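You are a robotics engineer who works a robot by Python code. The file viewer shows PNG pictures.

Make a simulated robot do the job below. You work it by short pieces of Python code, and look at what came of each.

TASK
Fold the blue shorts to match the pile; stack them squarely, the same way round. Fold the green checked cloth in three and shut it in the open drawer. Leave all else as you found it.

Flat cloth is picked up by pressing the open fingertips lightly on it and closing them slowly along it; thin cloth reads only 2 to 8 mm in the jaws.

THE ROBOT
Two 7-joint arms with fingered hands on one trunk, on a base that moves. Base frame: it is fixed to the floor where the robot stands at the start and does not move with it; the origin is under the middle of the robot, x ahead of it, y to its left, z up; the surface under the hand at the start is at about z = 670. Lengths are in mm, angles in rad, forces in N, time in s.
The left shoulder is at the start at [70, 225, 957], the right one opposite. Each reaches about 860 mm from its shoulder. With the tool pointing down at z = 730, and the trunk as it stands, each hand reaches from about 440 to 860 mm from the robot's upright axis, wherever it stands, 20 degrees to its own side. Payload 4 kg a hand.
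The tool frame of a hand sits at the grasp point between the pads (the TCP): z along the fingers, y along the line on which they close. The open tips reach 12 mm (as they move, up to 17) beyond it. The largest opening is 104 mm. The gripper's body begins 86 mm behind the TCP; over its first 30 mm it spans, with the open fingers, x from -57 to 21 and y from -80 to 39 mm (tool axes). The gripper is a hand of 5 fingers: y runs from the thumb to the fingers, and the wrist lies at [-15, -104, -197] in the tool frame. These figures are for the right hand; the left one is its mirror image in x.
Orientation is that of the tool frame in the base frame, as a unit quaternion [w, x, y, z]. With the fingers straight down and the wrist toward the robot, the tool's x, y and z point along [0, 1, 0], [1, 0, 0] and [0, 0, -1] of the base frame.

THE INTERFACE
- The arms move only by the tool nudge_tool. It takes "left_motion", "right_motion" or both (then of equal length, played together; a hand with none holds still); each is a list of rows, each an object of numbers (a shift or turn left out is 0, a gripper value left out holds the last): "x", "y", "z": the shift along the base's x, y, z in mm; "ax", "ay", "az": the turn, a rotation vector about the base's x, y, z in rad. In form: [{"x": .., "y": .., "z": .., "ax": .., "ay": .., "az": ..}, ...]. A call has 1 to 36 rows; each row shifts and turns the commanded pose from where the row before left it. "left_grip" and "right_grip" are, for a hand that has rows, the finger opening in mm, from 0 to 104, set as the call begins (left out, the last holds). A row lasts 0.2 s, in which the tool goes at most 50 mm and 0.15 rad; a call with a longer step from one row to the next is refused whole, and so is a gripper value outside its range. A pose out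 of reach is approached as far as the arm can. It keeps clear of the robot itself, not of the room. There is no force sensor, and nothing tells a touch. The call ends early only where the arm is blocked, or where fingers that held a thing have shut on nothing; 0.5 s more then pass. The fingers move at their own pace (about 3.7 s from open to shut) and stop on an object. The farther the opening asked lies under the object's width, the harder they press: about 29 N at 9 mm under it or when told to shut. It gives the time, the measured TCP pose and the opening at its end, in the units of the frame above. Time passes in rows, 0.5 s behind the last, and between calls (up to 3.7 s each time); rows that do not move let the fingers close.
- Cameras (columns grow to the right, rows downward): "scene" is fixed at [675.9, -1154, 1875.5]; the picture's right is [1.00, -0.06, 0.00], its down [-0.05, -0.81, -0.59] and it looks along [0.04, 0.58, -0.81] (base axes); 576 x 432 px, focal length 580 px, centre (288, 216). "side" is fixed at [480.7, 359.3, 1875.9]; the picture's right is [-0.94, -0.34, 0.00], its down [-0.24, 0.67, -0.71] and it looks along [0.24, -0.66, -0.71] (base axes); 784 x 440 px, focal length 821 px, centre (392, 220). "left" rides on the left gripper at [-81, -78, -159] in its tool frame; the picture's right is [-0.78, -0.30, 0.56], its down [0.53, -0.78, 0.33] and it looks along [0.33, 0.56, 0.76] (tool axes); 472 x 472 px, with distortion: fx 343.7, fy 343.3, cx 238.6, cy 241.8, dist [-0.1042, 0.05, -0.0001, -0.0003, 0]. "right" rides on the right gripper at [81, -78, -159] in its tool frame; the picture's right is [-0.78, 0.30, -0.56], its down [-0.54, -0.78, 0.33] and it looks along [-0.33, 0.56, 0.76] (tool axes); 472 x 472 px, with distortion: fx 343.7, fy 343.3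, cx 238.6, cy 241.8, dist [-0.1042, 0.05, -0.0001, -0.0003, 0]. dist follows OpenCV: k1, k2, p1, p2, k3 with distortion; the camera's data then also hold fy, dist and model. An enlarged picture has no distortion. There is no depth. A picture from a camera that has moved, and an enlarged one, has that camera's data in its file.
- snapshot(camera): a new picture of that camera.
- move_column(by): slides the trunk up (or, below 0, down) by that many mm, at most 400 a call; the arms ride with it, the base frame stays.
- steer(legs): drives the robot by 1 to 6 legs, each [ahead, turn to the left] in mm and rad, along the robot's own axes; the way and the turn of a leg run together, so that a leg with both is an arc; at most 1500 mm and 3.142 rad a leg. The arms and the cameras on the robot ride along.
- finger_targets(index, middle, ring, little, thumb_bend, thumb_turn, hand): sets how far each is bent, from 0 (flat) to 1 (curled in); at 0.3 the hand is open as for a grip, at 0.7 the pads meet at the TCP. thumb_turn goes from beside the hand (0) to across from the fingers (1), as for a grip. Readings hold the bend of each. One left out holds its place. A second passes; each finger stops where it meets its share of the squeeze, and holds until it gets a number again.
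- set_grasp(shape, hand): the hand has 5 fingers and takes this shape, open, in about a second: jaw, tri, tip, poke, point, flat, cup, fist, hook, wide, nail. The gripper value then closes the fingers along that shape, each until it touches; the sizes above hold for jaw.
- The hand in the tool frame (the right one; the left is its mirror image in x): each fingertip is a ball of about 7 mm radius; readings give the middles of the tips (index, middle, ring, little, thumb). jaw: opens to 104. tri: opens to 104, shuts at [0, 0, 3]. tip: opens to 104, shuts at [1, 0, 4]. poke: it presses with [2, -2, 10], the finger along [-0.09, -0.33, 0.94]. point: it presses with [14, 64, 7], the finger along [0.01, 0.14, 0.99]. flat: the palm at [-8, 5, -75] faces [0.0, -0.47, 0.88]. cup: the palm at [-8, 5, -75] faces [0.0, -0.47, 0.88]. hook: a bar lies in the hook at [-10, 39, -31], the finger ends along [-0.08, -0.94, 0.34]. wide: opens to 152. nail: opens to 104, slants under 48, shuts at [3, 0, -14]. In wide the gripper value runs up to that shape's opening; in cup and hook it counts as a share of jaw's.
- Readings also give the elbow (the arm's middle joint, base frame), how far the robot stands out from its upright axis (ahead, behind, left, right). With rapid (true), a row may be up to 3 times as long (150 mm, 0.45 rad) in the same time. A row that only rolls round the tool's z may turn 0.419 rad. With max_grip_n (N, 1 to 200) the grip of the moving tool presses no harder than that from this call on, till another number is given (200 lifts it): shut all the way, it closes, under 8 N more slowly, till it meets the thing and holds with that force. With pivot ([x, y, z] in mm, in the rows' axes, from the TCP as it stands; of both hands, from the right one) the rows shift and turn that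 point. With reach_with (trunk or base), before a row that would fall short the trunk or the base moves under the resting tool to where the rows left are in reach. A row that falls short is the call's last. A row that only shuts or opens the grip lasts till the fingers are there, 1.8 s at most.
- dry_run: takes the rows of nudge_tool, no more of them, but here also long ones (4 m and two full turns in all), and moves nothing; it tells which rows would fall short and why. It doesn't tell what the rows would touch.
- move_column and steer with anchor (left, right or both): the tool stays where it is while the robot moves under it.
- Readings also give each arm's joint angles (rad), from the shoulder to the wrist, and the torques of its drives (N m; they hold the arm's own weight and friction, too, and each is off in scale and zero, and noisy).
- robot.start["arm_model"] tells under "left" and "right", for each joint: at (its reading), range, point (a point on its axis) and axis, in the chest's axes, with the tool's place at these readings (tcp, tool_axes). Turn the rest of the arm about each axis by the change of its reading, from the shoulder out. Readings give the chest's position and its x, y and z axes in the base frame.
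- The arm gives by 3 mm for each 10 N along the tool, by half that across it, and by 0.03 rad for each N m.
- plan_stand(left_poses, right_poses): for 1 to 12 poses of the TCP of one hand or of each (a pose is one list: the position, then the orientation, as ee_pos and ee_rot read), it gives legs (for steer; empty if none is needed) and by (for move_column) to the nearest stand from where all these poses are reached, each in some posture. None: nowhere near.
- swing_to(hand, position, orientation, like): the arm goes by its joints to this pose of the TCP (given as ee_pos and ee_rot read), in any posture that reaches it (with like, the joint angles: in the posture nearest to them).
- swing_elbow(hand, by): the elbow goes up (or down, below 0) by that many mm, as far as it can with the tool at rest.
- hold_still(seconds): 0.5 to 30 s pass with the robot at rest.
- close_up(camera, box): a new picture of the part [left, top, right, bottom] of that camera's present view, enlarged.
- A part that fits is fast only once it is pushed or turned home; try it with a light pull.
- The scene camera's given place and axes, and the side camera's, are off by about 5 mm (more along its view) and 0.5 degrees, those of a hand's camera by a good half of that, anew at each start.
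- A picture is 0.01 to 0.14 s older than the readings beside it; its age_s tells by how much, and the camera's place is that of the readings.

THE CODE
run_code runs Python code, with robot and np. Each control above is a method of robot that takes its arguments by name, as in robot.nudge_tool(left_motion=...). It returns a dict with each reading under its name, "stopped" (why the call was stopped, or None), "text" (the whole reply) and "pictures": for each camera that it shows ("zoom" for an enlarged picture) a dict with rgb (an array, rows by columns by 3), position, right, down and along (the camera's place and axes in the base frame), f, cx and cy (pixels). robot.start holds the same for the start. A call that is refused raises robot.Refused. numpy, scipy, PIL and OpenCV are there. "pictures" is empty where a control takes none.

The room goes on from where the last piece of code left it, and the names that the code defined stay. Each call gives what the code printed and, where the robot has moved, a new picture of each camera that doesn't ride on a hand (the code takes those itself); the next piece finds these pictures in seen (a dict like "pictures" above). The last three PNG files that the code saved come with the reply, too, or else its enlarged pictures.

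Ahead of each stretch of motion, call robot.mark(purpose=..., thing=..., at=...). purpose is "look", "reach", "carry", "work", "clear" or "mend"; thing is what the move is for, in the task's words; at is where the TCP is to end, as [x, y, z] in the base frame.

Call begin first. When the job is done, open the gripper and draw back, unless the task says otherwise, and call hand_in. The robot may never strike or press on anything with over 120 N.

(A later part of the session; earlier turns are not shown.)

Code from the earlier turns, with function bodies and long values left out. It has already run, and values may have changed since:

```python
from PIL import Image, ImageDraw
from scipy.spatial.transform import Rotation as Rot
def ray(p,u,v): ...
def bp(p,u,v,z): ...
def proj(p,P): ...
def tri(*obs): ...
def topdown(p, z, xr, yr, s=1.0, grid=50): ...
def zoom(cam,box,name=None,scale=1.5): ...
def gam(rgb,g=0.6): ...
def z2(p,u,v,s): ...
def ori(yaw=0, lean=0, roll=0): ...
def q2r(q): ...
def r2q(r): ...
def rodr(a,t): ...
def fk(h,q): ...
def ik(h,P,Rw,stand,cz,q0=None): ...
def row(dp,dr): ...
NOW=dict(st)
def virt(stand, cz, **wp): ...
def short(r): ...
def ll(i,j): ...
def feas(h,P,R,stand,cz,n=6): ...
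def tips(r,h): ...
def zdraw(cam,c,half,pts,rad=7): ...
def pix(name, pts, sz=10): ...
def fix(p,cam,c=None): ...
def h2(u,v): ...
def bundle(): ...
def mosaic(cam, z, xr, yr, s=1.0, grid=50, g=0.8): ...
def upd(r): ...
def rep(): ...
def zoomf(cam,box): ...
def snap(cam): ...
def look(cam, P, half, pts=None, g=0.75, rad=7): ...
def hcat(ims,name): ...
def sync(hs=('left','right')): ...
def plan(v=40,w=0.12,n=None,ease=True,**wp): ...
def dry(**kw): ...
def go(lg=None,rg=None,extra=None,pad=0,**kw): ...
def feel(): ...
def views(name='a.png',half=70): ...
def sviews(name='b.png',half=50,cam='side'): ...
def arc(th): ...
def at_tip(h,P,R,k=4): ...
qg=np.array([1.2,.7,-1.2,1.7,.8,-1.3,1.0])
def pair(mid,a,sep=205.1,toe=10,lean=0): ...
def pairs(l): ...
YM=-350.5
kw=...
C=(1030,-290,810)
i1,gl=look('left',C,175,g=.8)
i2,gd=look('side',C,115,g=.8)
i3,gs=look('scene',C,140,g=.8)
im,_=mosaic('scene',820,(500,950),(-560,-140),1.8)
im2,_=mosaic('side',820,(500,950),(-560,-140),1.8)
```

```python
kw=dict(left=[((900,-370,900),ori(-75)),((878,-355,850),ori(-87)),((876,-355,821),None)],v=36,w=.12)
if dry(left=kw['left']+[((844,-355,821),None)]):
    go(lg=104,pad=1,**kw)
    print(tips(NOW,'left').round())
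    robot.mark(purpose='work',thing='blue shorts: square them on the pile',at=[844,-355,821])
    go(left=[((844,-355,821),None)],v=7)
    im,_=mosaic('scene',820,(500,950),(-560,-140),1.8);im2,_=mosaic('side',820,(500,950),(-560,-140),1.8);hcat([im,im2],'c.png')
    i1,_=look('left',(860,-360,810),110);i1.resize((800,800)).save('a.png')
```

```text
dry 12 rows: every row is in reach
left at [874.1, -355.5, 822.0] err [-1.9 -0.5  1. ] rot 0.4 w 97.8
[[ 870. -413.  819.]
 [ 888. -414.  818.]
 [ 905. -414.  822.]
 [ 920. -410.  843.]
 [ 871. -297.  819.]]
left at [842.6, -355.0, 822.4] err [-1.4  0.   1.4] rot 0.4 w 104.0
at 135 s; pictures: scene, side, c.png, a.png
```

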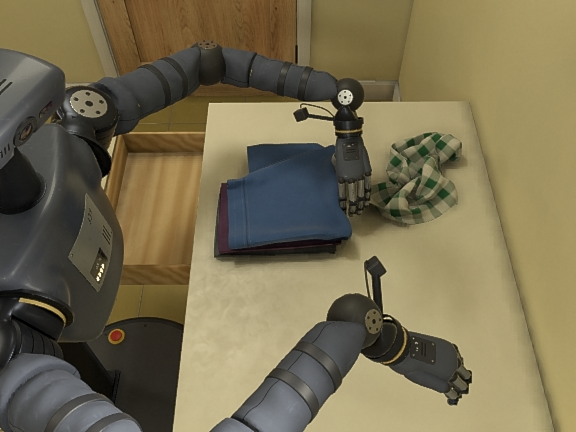

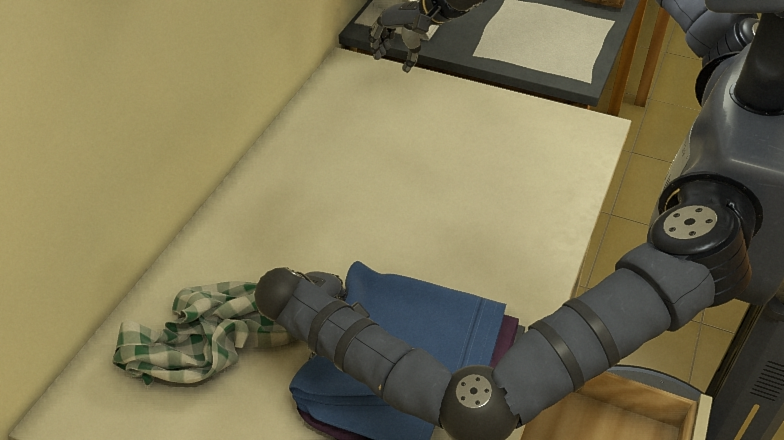

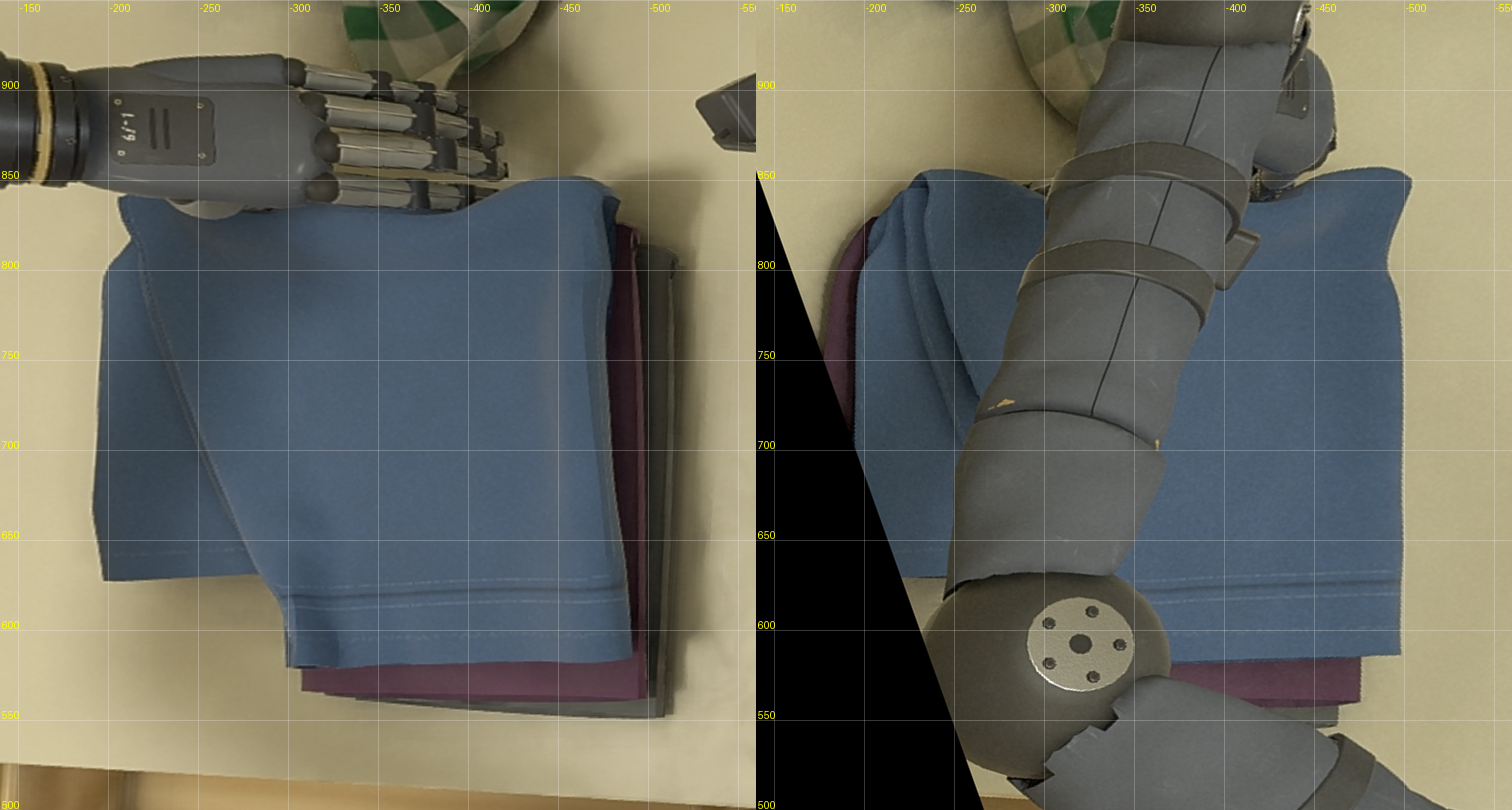

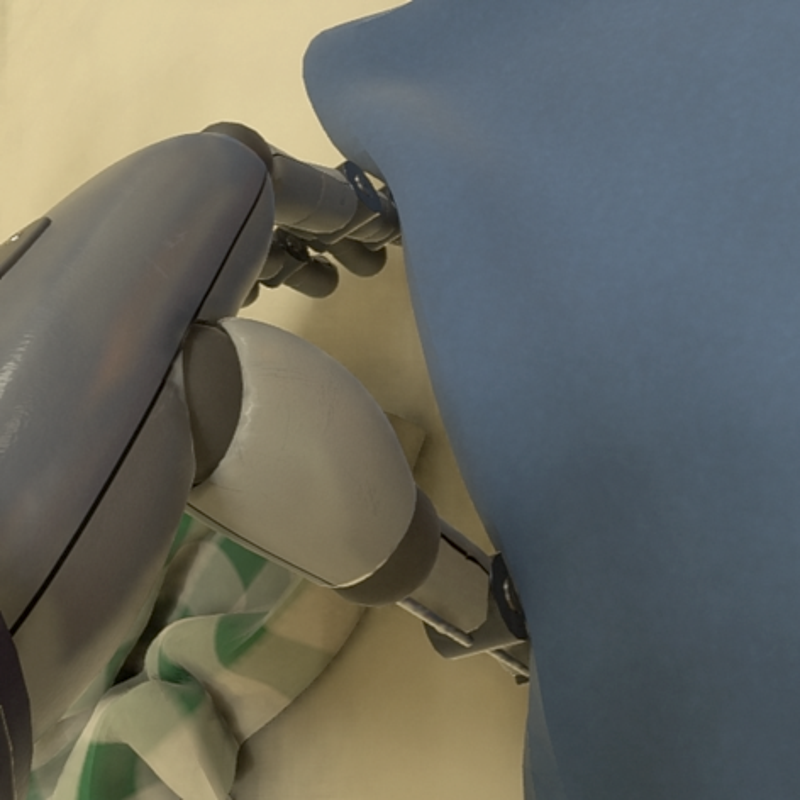

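```python
robot.mark(purpose='mend',thing='blue shorts: draw the waistband even with the pile',at=[584,-388,820])
Rw_=ori(-87,0.8,0)
Rt=Rot.from_euler('y',-6,degrees=True)*Rw_
print((Rt.apply(np.array(NOW['left_fingertips']))).round(1))
kw=dict(left=[((868,-355,828),None),((862,-357,880),None),((640,-385,885),Rt),((608,-388,850),Rt),((607,-388,826),Rt)],v=36)
if dry(left=kw['left']+[((584,-388,819),None)]):
    go(**kw)
    go(left=[((607,-388,819),None)],v=5);feel()
    im,_=mosaic('scene',820,(500,950),(-560,-140),1.8);im2,_=mosaic('side',820,(500,950),(-560,-140),1.8);hcat([im,im2],'c.png')
    i1,_=look('left',(600,-388,810),110);i1.resize((800,800)).save('a.png')
```

```text
[[ -3.1 -59.6  -2.3]
 [ 14.2 -58.3  -1.6]
 [ 30.8 -58.    3.8]
 [ 43.3 -54.6  25.7]
 [ -1.2  59.8  -3.3]]
dry 12 rows: every row is in reach
left at [605.1, -388.4, 828.8] err [-1.9 -0.4  2.8] rot 0.3 w 97.8
left at [605.5, -388.6, 826.5] err [-1.5 -0.6  7.5] rot 0.3 w 96.2
left tipz [824.3 825.  830.5 852.4 824.1] bend [0.3, 0.3, 0.3, 0.3, 0.37, 0.98] tq [1.53, 5.08, 2.37, 1.14, -0.1, -0.24, -0.01]
right tipz [ 991.5  990.8  995.3 1007.5  983.8] bend [0.52, 0.53, 0.52, 0.52, 0.52, 1.0] tq [17.23, -1.02, 6.6, -2.91, -0.72, 0.13, 0.1]
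at 141 s; pictures: scene, side, c.png, a.png
```

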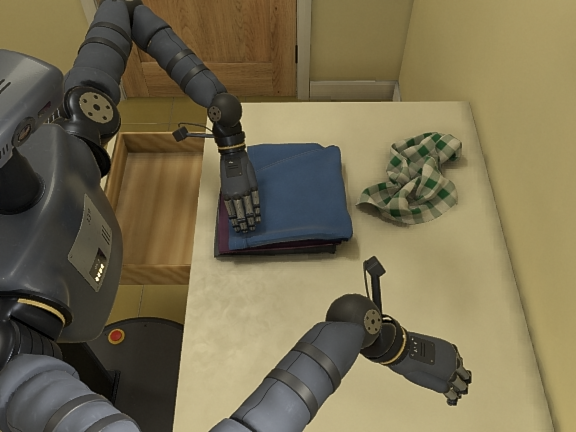

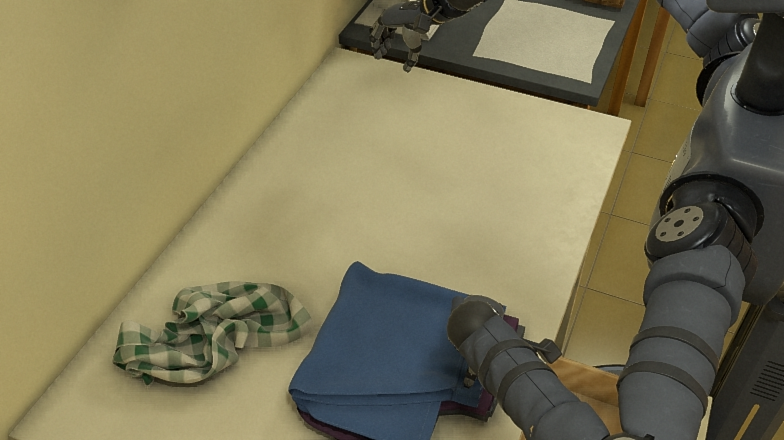

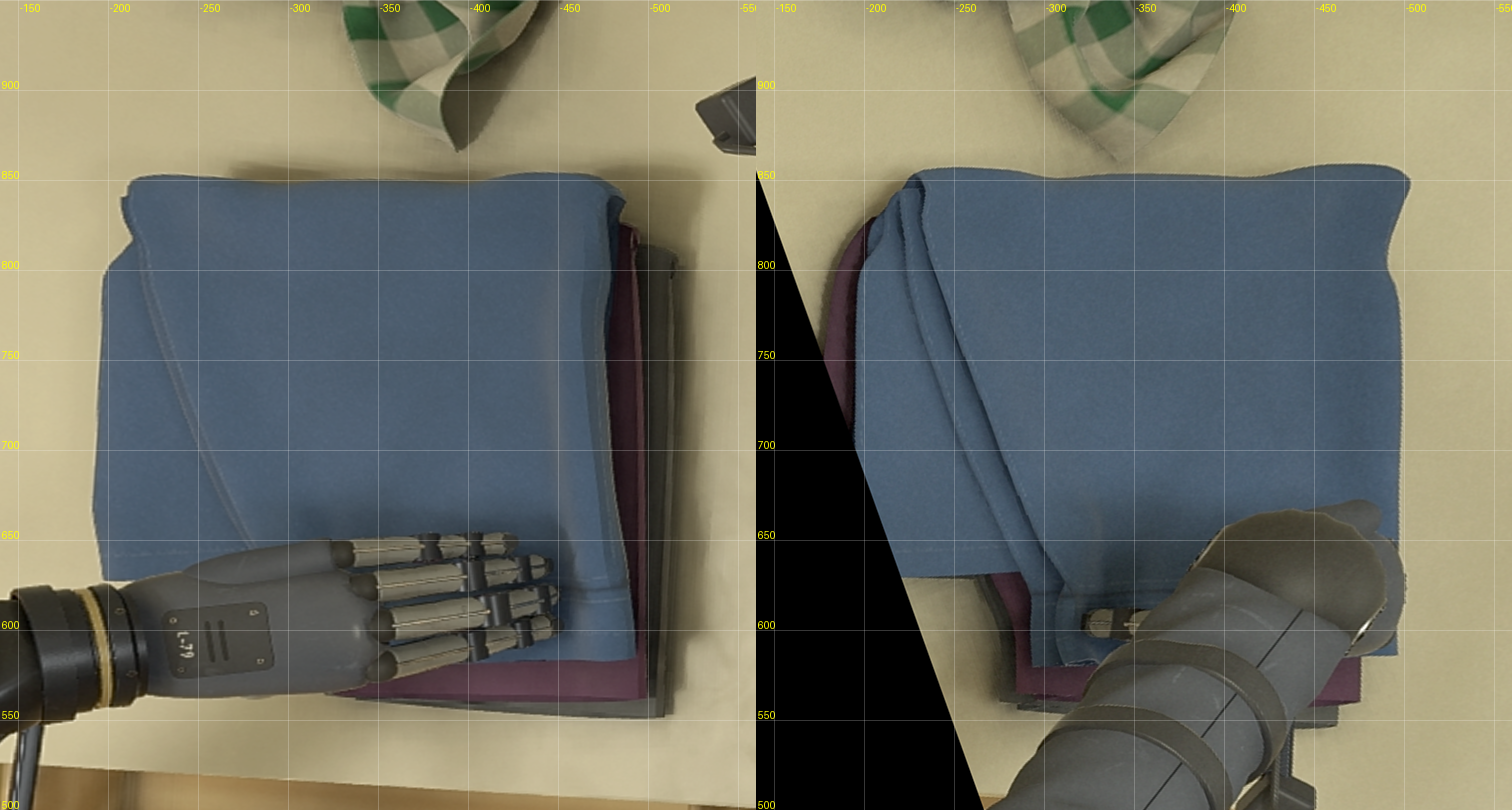

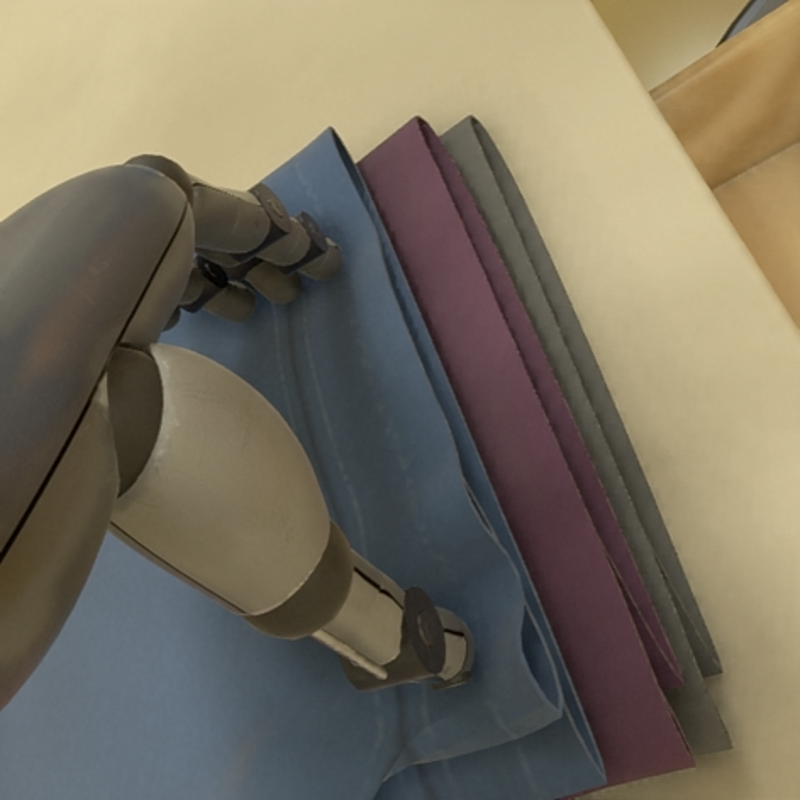

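```python
go(left=[((607,-388,827),None),((595,-388,827),None)],v=5);feel()
im,_=mosaic('scene',820,(500,950),(-560,-140),1.8);im2,_=mosaic('side',820,(500,950),(-560,-140),1.8);hcat([im,im2],'c.png')
i1,_=look('left',(600,-388,810),110);i1.resize((800,800)).save('a.png')
```

```text
left at [593.2, -388.1, 829.1] err [-1.8 -0.1  2.1] rot 0.2 w 90.9
left tipz [823.1 827.6 833.  855.  827. ] bend [0.37, 0.3, 0.3, 0.3, 0.38, 0.98] tq [2.61, 5.92, 4.89, 1.86, 0.36, 0.11, 0.06]
right tipz [ 991.2  990.5  995.  1007.1  983.6] bend [0.52, 0.53, 0.52, 0.52, 0.52, 1.0] tq [17.35, -1.35, 6.76, -2.75, -0.76, 0.14, 0.11]
at 147 s; pictures: scene, side, c.png, a.png
```

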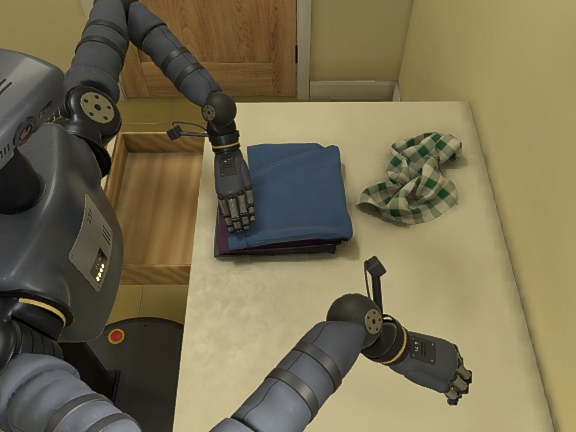

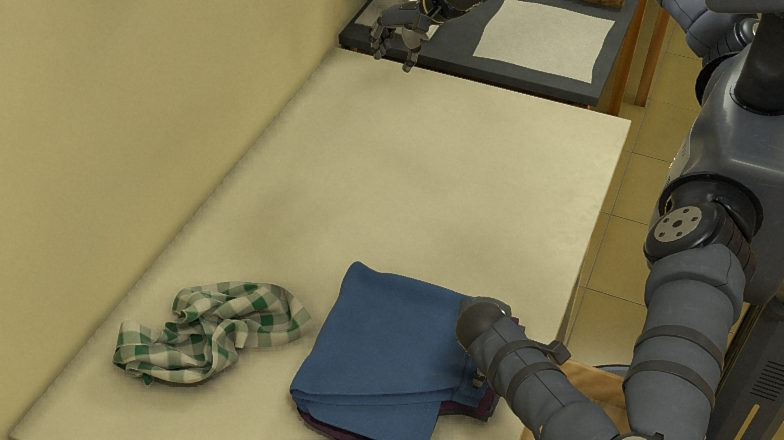

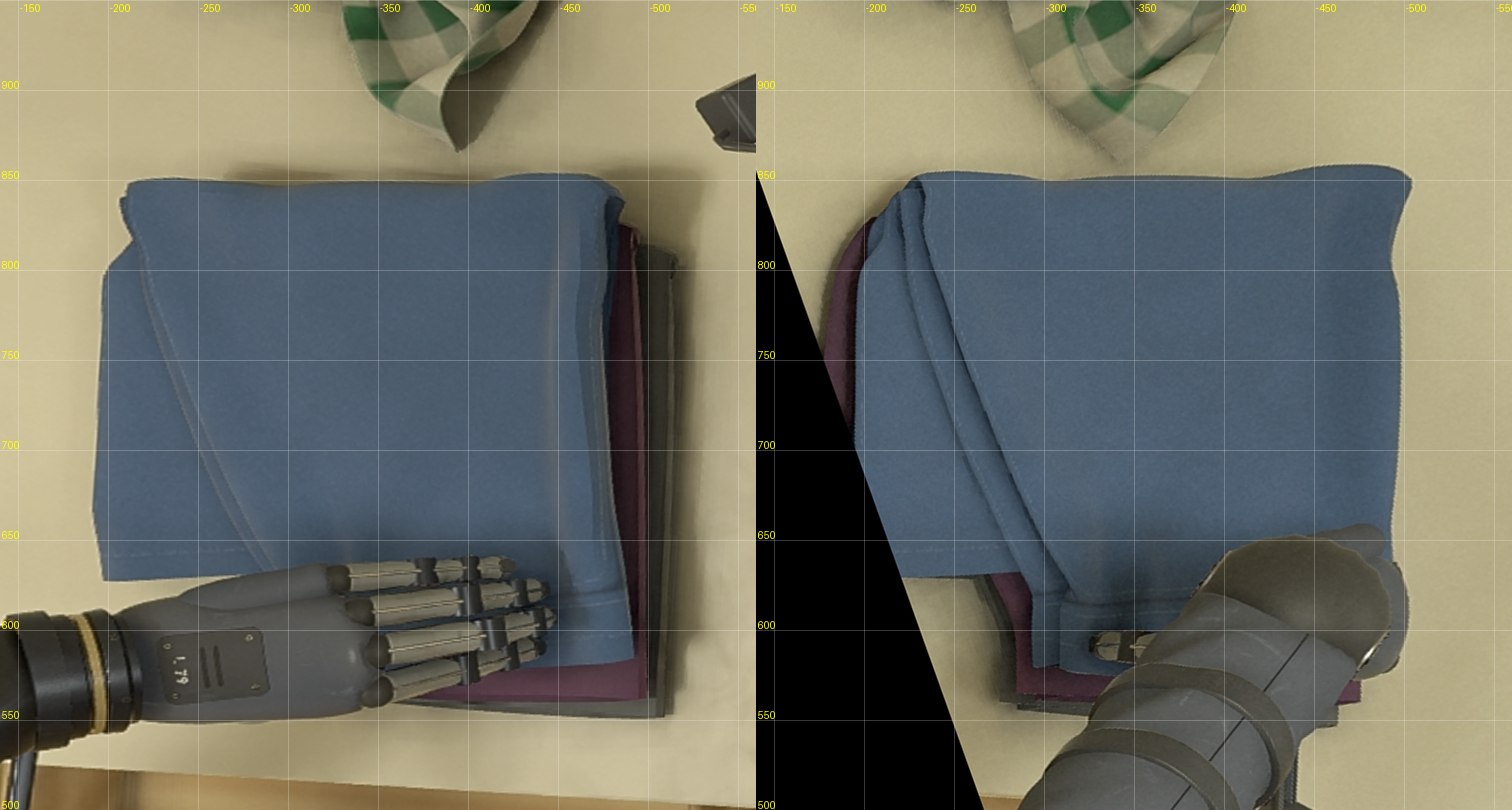

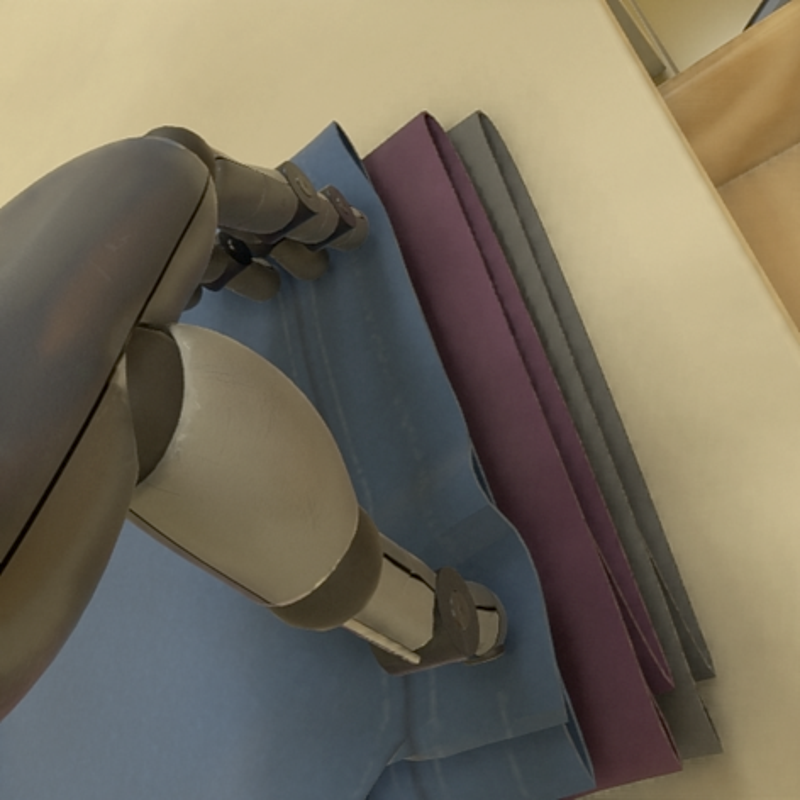

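```python
YM=-353.5
seq=[pair((838,YM,900),0,lean=-10),pair((838,YM,828),0,lean=-10),pair((815,YM,832),0,lean=-10),pair((700,YM,965),0,lean=-10),pair((590,YM,1080),0,lean=-10),pair((540,YM,1065),0,lean=-10),pair((592,YM,1001),0,lean=-5),pair((680,YM,952),0),pair((797,YM,843),0)]
W=pairs(seq)
for stand in [(215,-630,22),(200,-630,22),(190,-632,26),(230,-626,26)]:
    s_=(stand[0],stand[1],np.radians(stand[2]))
    print(stand,short(virt(s_,1127,left=W['left'],right=W['right'])))
```

```text
(215, -630, 22) every row is in reach
(200, -630, 22) every row is in reach
(190, -632, 26) left hand would fall short: row 1, 2 (row 1: the arm is stretched; short by 3.0 mm and 0.0 rad; another posture of the arm reaches the last pose; with reach_with the robot looks for a place from which the rows are in reach)
(230, -626, 26) every row is in reach
at 150 s; pictures: scene, side
```

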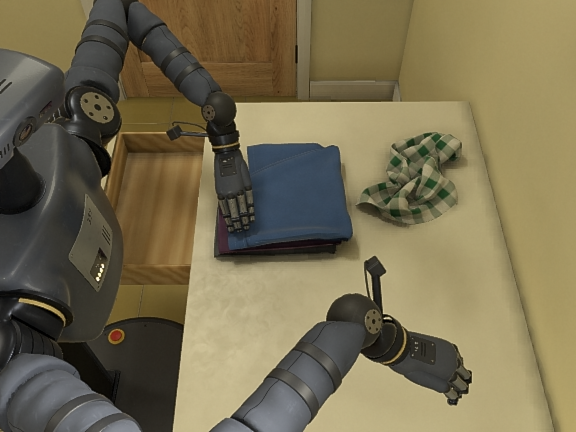

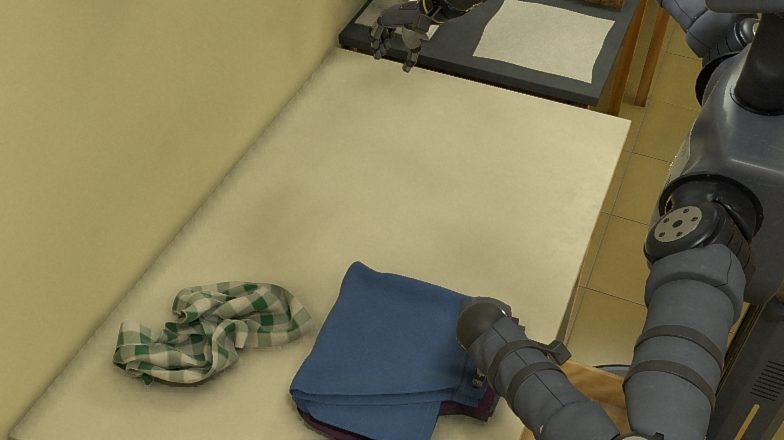

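```python
for stand in [(266,-620,12),(266,-620,18),(266,-620,24),(240,-623,16)]:
    s_=(stand[0],stand[1],np.radians(stand[2]))
    print(stand,short(virt(s_,1127,left=W['left'],right=W['right'])))
    for yw,rl in ((-90,0),(-90,-10),(-75,0),(-60,0)):
        R_=Rot.from_euler('y',rl,degrees=True)*ori(yw)
        q,e,pts=ik('left',(897,-366,790),R_,s_,1127,qg);print('   A',yw,rl,round(e,1),np.linalg.norm(pts[5]-pts[1]).round())
```

```text
(266, -620, 12) every row is in reach
   A -90 0 7.0 641.0
   A -90 -10 0.0 619.0
   A -75 0 0.0 626.0
   A -60 0 0.0 599.0
(266, -620, 18) every row is in reach
   A -90 0 22.7 641.0
   A -90 -10 0.7 641.0
   A -75 0 5.1 641.0
   A -60 0 0.0 622.0
(266, -620, 24) every row is in reach
   A -90 0 38.8 641.0
   A -90 -10 16.8 641.0
   A -75 0 21.3 641.0
   A -60 0 3.2 641.0
(240, -623, 16) every row is in reach
   A -90 0 34.5 641.0
   A -90 -10 12.6 641.0
   A -75 0 17.0 641.0
   A -60 0 0.1 640.0
at 154 s; pictures: scene, side
```

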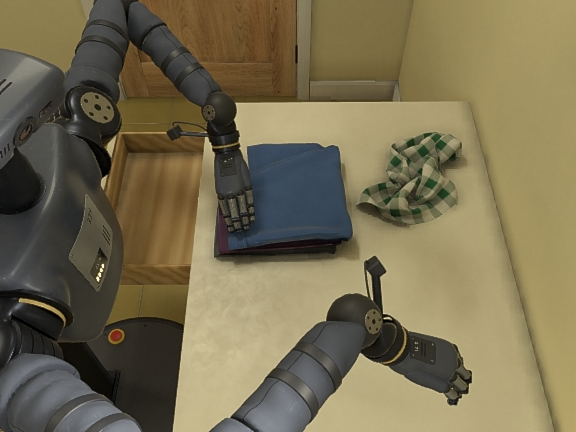

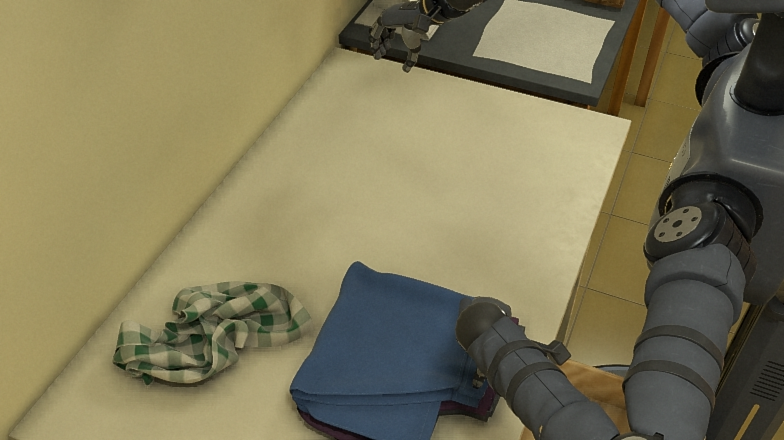

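```python
print(short(virt(NOW['robot x, y, heading'],1127,left=W['left'],right=[((880,-600,950),ori(0))]+W['right'])) if False else '')
robot.mark(purpose='mend',thing='blue shorts: pinch the fold and lay them square on the pile',at=[838,-456,828])
go(lg=52,left=[((595,-388,850),None),((690,-385,900),ori(-70))],v=36)
upd(robot.steer(legs=[[0,0.285]]));rep();sync()
kw=dict(v=36,w=.13,**pairs([pair((838,YM,890),0,lean=-10),pair((838,YM,850),0,lean=-10)]))
if dry(**kw):
    go(lg=52,rg=52,**kw);feel()
    views(half=90);sviews(half=70)
```

```text
left at [689.1, -385.1, 902.1] err [-0.9 -0.1  2.1] rot 0.2 w 51.4
t 158.2 base [265.4, -620.9, 0.2] chest [265.1, -622.1, 1126.9]
left [606.1, -277.9, 901.4] [0.001, 0.952, 0.307, -0.001] w 52.3 q [1.059, 1.457, -1.127, 2.155, 1.822, -0.979, -0.571] elbow [273.0, -59.0, 1108.0]
right [947.0, -664.5, 990.9] [0.048, 0.685, 0.725, 0.051] w 44.9 q [1.958, 0.641, -1.979, 1.656, 1.091, -1.087, 1.34] elbow [669.0, -956.0, 1224.0]
dry 10 rows: every row is in reach
left at [838.6, -251.6, 850.8] err [ 0.6 -0.7  0.8] rot 0.1 w 52.3
right at [838.1, -456.8, 849.6] err [ 0.1 -0.8 -0.4] rot 0.2 w 50.8
left tipz [840.4 841.4 844.8 857.  854. ] bend [0.5, 0.5, 0.5, 0.5, 0.51, 1.0] tq [12.58, 1.91, 8.57, 1.75, -0.11, 0.86, 0.01]
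right tipz [840.1 840.3 843.9 855.3 852.4] bend [0.5, 0.5, 0.5, 0.5, 0.5, 1.0] tq [19.63, 1.32, 5.73, -2.46, -0.56, 0.01, 0.15]
at 161 s; pictures: scene, side, a.png, b.png
```

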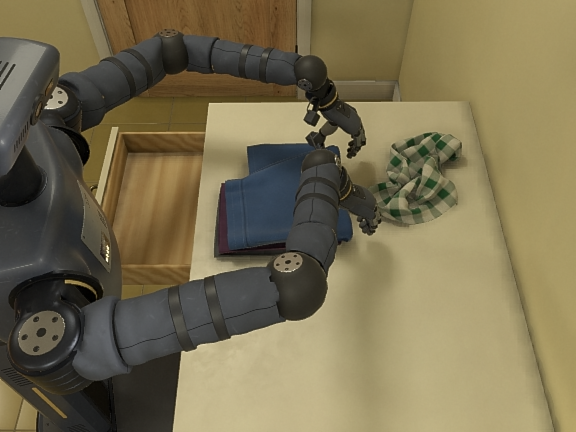

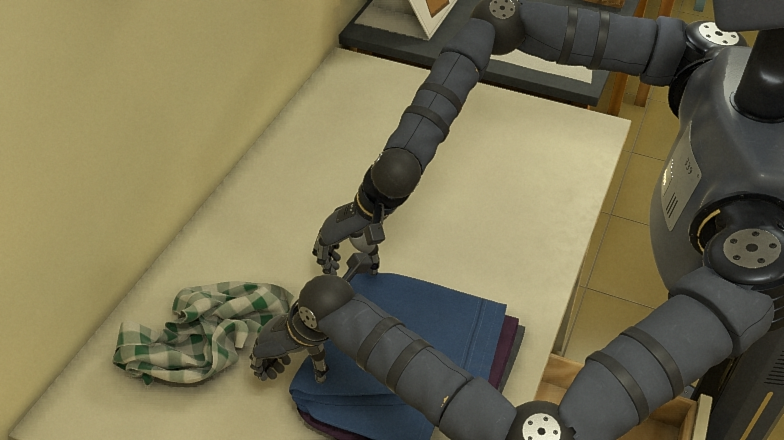

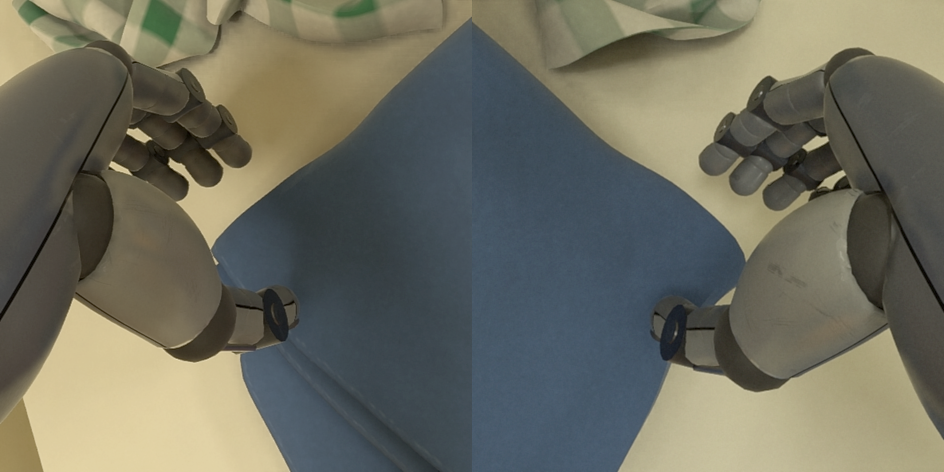

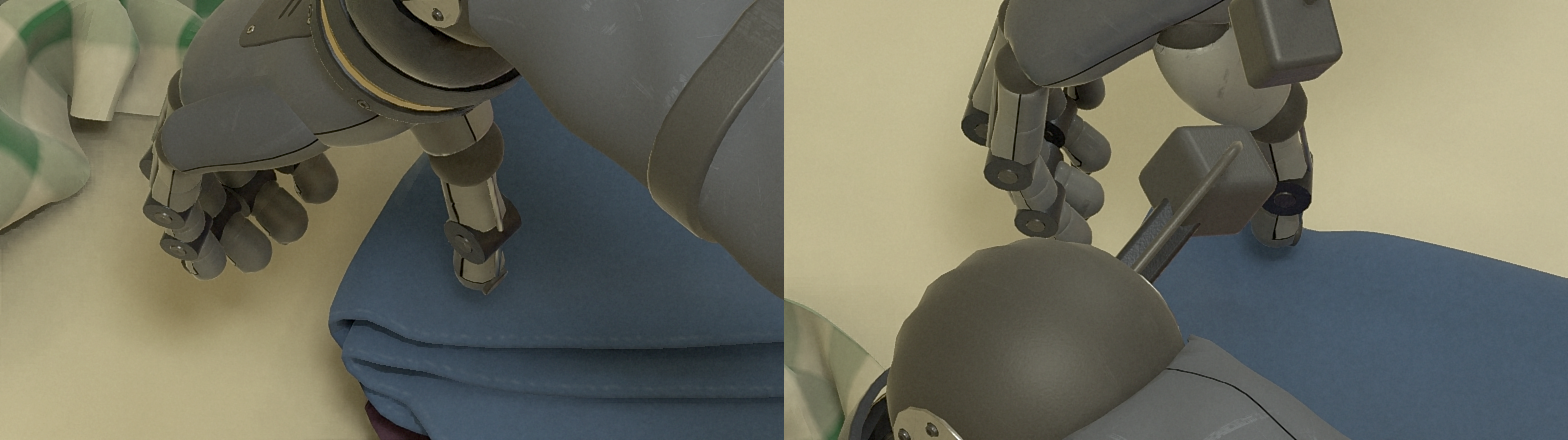

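```python
go(v=9,**pairs([pair((838,YM,832),0,lean=-10)]));feel()
go(lg=0,rg=0,n=8,ease=False,pad=3,**pairs([pair((826,YM,832.5),0,lean=-10),pair((817,YM,835),0,lean=-10)]));feel()
views(half=90);sviews(half=60)
```

```text
left at [837.6, -251.1, 832.2] err [-0.4 -0.2  0.2] rot 0.2 w 51.7
right at [838.1, -456.6, 831.6] err [ 0.1 -0.6 -0.4] rot 0.1 w 50.8
left tipz [821.9 822.9 826.3 838.5 835.3] bend [0.5, 0.5, 0.5, 0.5, 0.51, 1.0] tq [12.77, 1.98, 8.57, 1.77, -0.07, 0.77, 0.03]
right tipz [822.1 822.4 826.  837.4 834.4] bend [0.5, 0.5, 0.5, 0.5, 0.5, 1.0] tq [19.62, 1.16, 6.03, -2.08, -0.55, -0.07, 0.15]
left at [817.4, -251.7, 836.5] err [ 0.4 -0.8  1.5] rot 0.2 w 0.0
right at [818.6, -456.2, 836.6] err [ 1.6 -0.1  1.6] rot 0.1 w 0.0
left tipz [830.1 830.8 836.3 847.7 835.1] bend [0.69, 0.7, 0.71, 0.72, 0.68, 1.0] tq [10.89, 2.31, 7.29, 1.05, -0.16, 0.25, -0.04]
right tipz [831.  831.1 835.  848.2 836. ] bend [0.69, 0.7, 0.71, 0.72, 0.67, 1.0] tq [17.06, 0.4, 5.08, -1.21, 0.09, -0.22, -0.03]
at 165 s; pictures: scene, side, a.png, b.png
```

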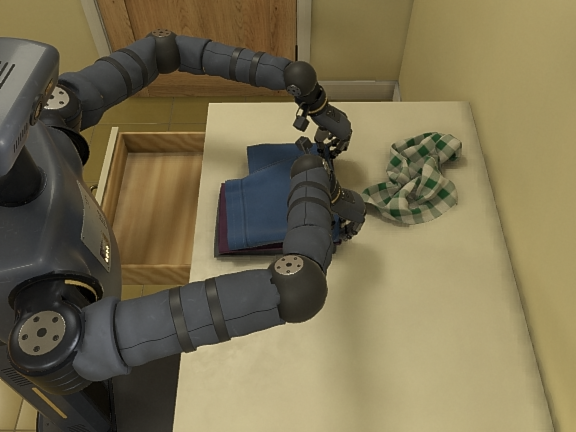

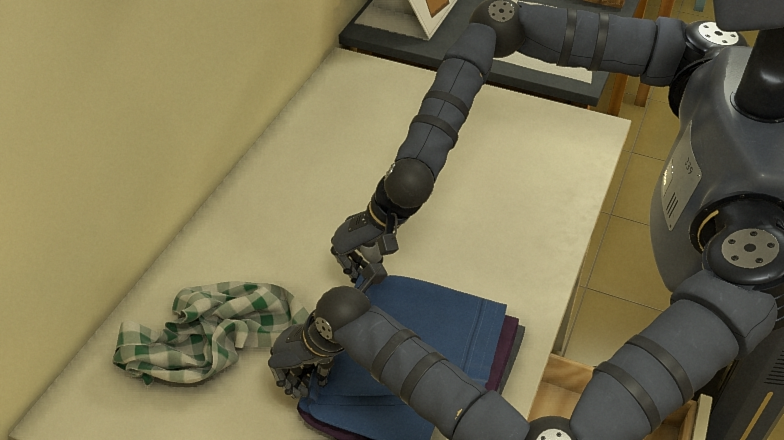

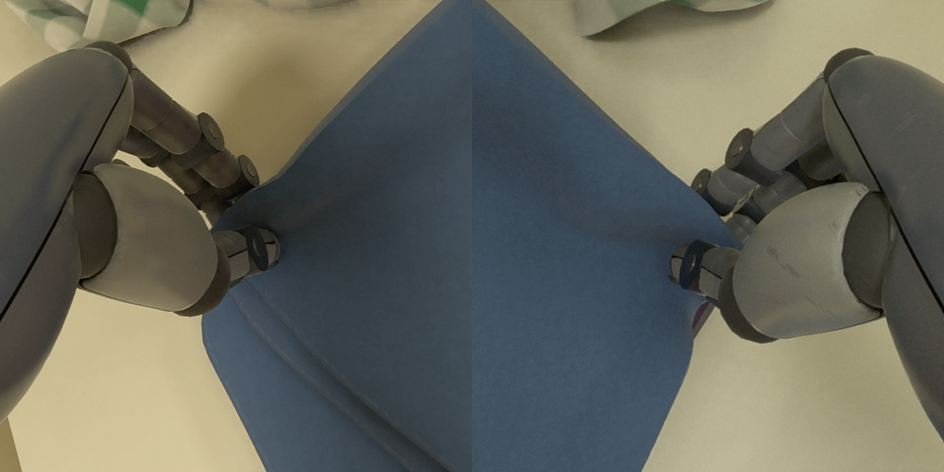

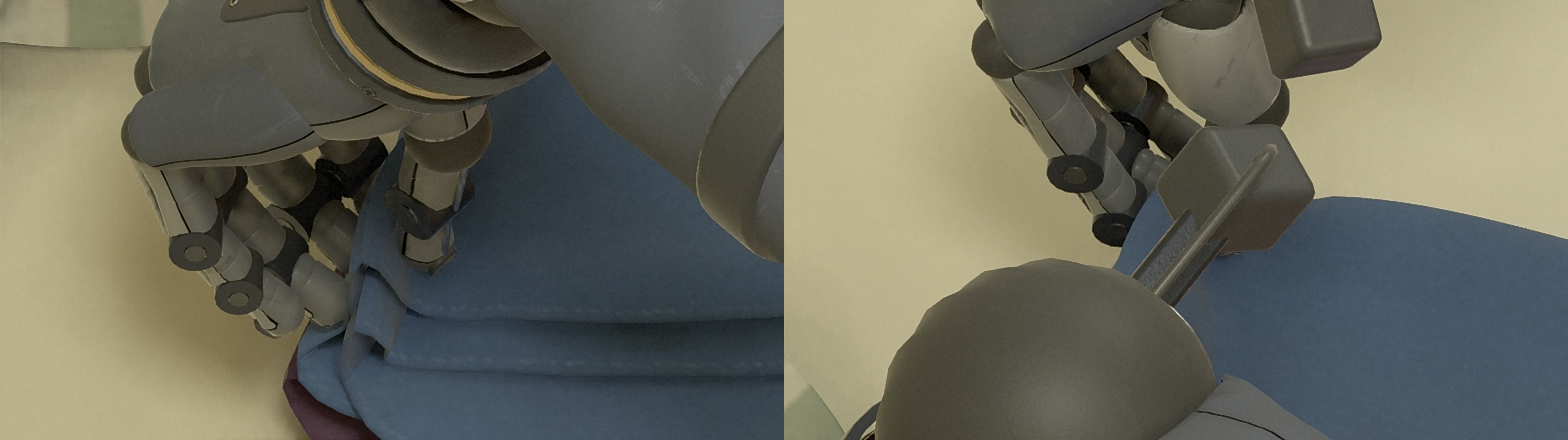

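```python
kw=dict(v=24,**pairs([pair((806,YM,858),0,lean=-10),pair((715,YM,950),0,lean=-10)]))
go(**kw)
views(half=160)
i1,pa=look('scene',(700,-400,870),130,g=.65);i2,pb=look('side',(700,-270,870),130,g=.65);hcat([i1,i2],'b.png')
```

```text
left at [715.3, -251.3, 950.4] err [ 0.3 -0.4  0.4] rot 0.1 w 0.0
right at [715.2, -456.4, 950.0] err [ 0.2 -0.3  0. ] rot 0.1 w 0.0
at 168 s; pictures: scene, side, a.png, b.png
```

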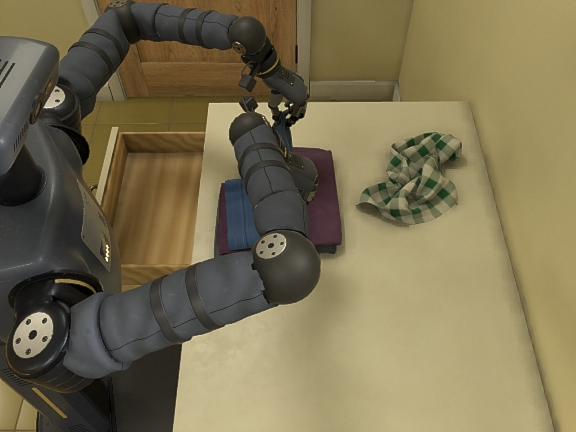

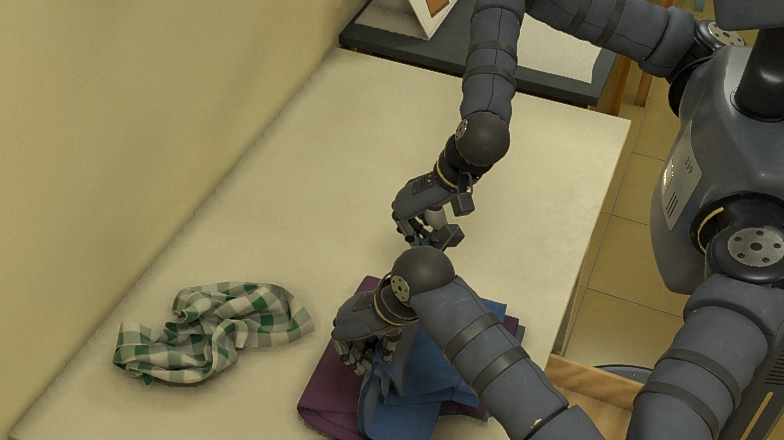

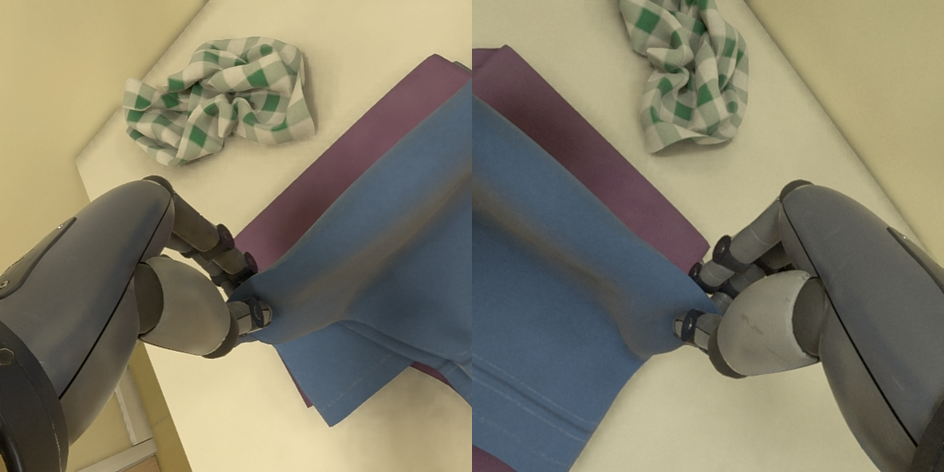

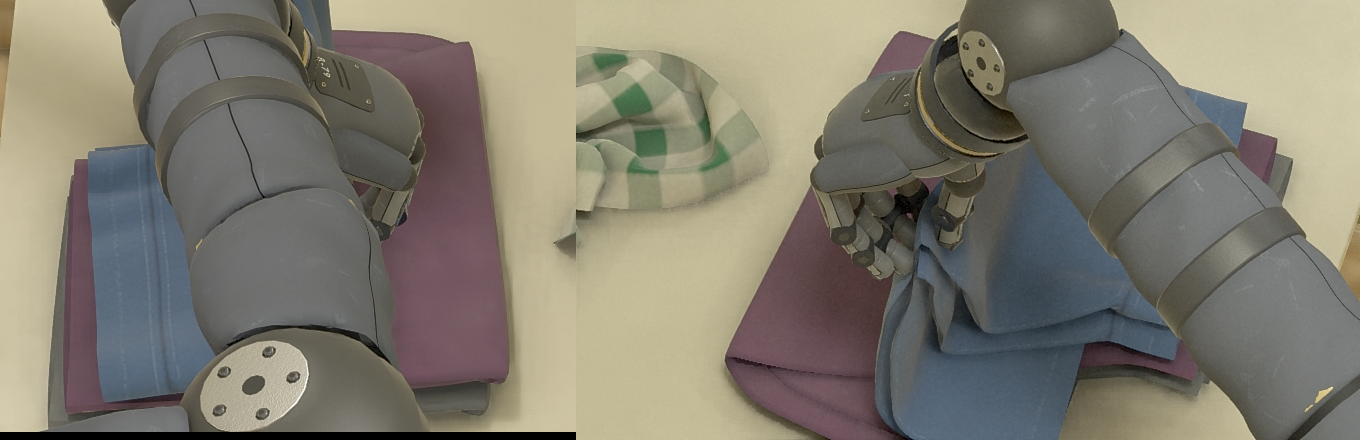

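```python
up=[pair((660,YM,1020),0,lean=-10),pair((600,YM,1085),0,lean=-10),pair((552,YM,1084),0,lean=-10)]
dn=[pair((542,YM,1064),0,lean=-10),pair((560,YM,1036),0,lean=-10),pair((596,YM,1006),0,lean=-8),pair((649,YM,988),0,lean=-6),pair((684,YM,958),0,lean=-5),pair((748,YM,896),0,lean=-5),pair((802,YM,842),0,lean=-5)]
if dry(v=24,**pairs(up+dn)):
    go(v=26,**pairs(up))
    i1,pa=look('scene',(570,-400,900),150,g=.65);i2,pb=look('side',(570,-300,930),150,g=.65);hcat([i1,i2],'b.png');views(half=200)
```

```text
dry 27 rows: every row is in reach
left at [551.9, -250.7, 1084.3] err [-0.1  0.2  0.3] rot 0.2 w 0.0
right at [553.0, -456.3, 1084.0] err [ 1.  -0.2  0. ] rot 0.1 w 0.0
at 174 s; pictures: scene, side, b.png, a.png
```

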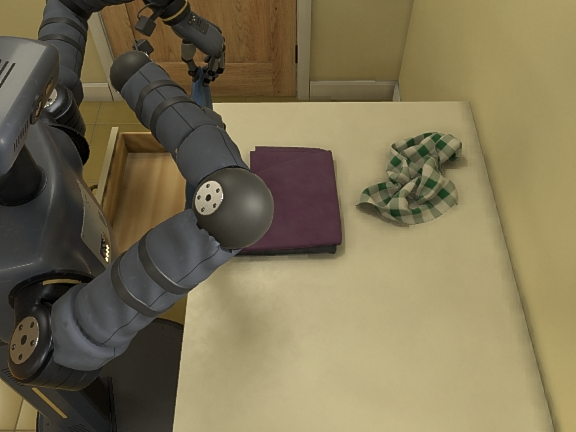

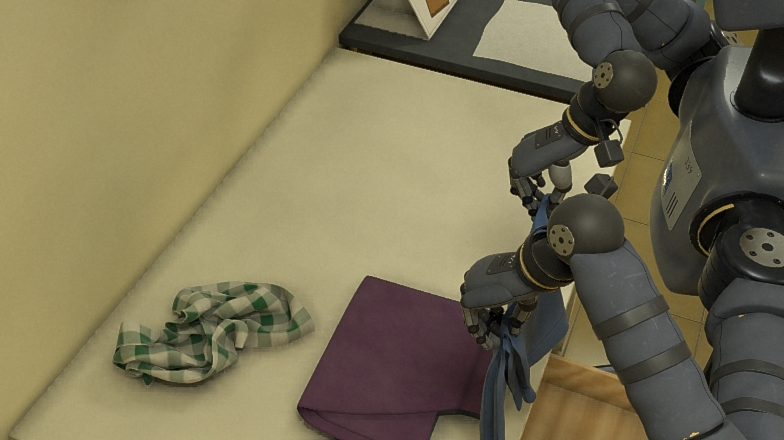

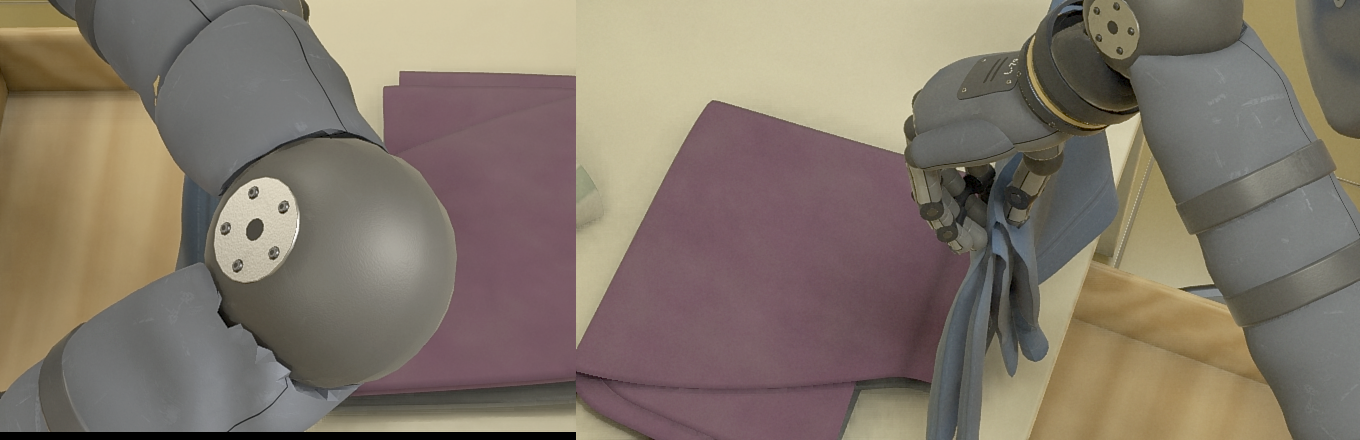

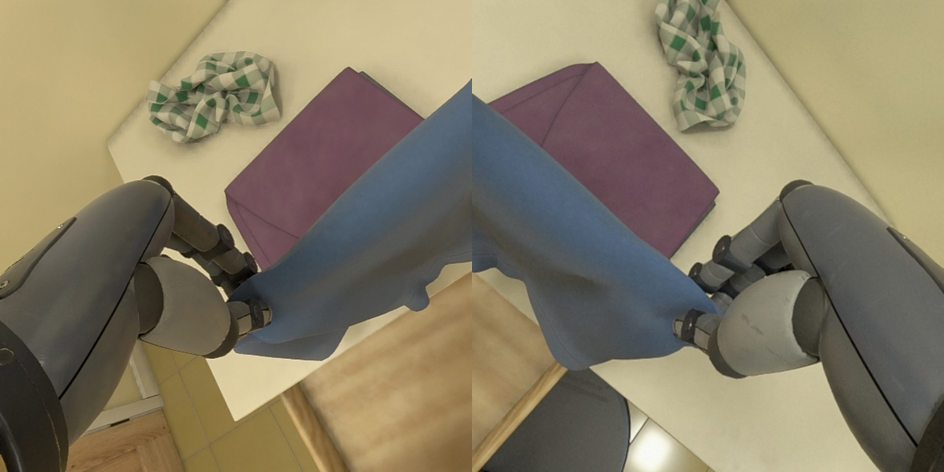

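```python
go(v=20,**pairs(dn))
im,_=mosaic('scene',822,(500,900),(-560,-140),1.8);im2,_=mosaic('side',822,(500,900),(-560,-140),1.8);hcat([im,im2],'c.png')
views(half=200)
```

```text
left at [802.3, -251.6, 842.3] err [ 0.3 -0.7  0.3] rot 0.1 w 0.0
right at [801.8, -456.3, 842.4] err [-0.2 -0.2  0.4] rot 0.3 w 0.0
at 183 s; pictures: scene, side, c.png, a.png
```

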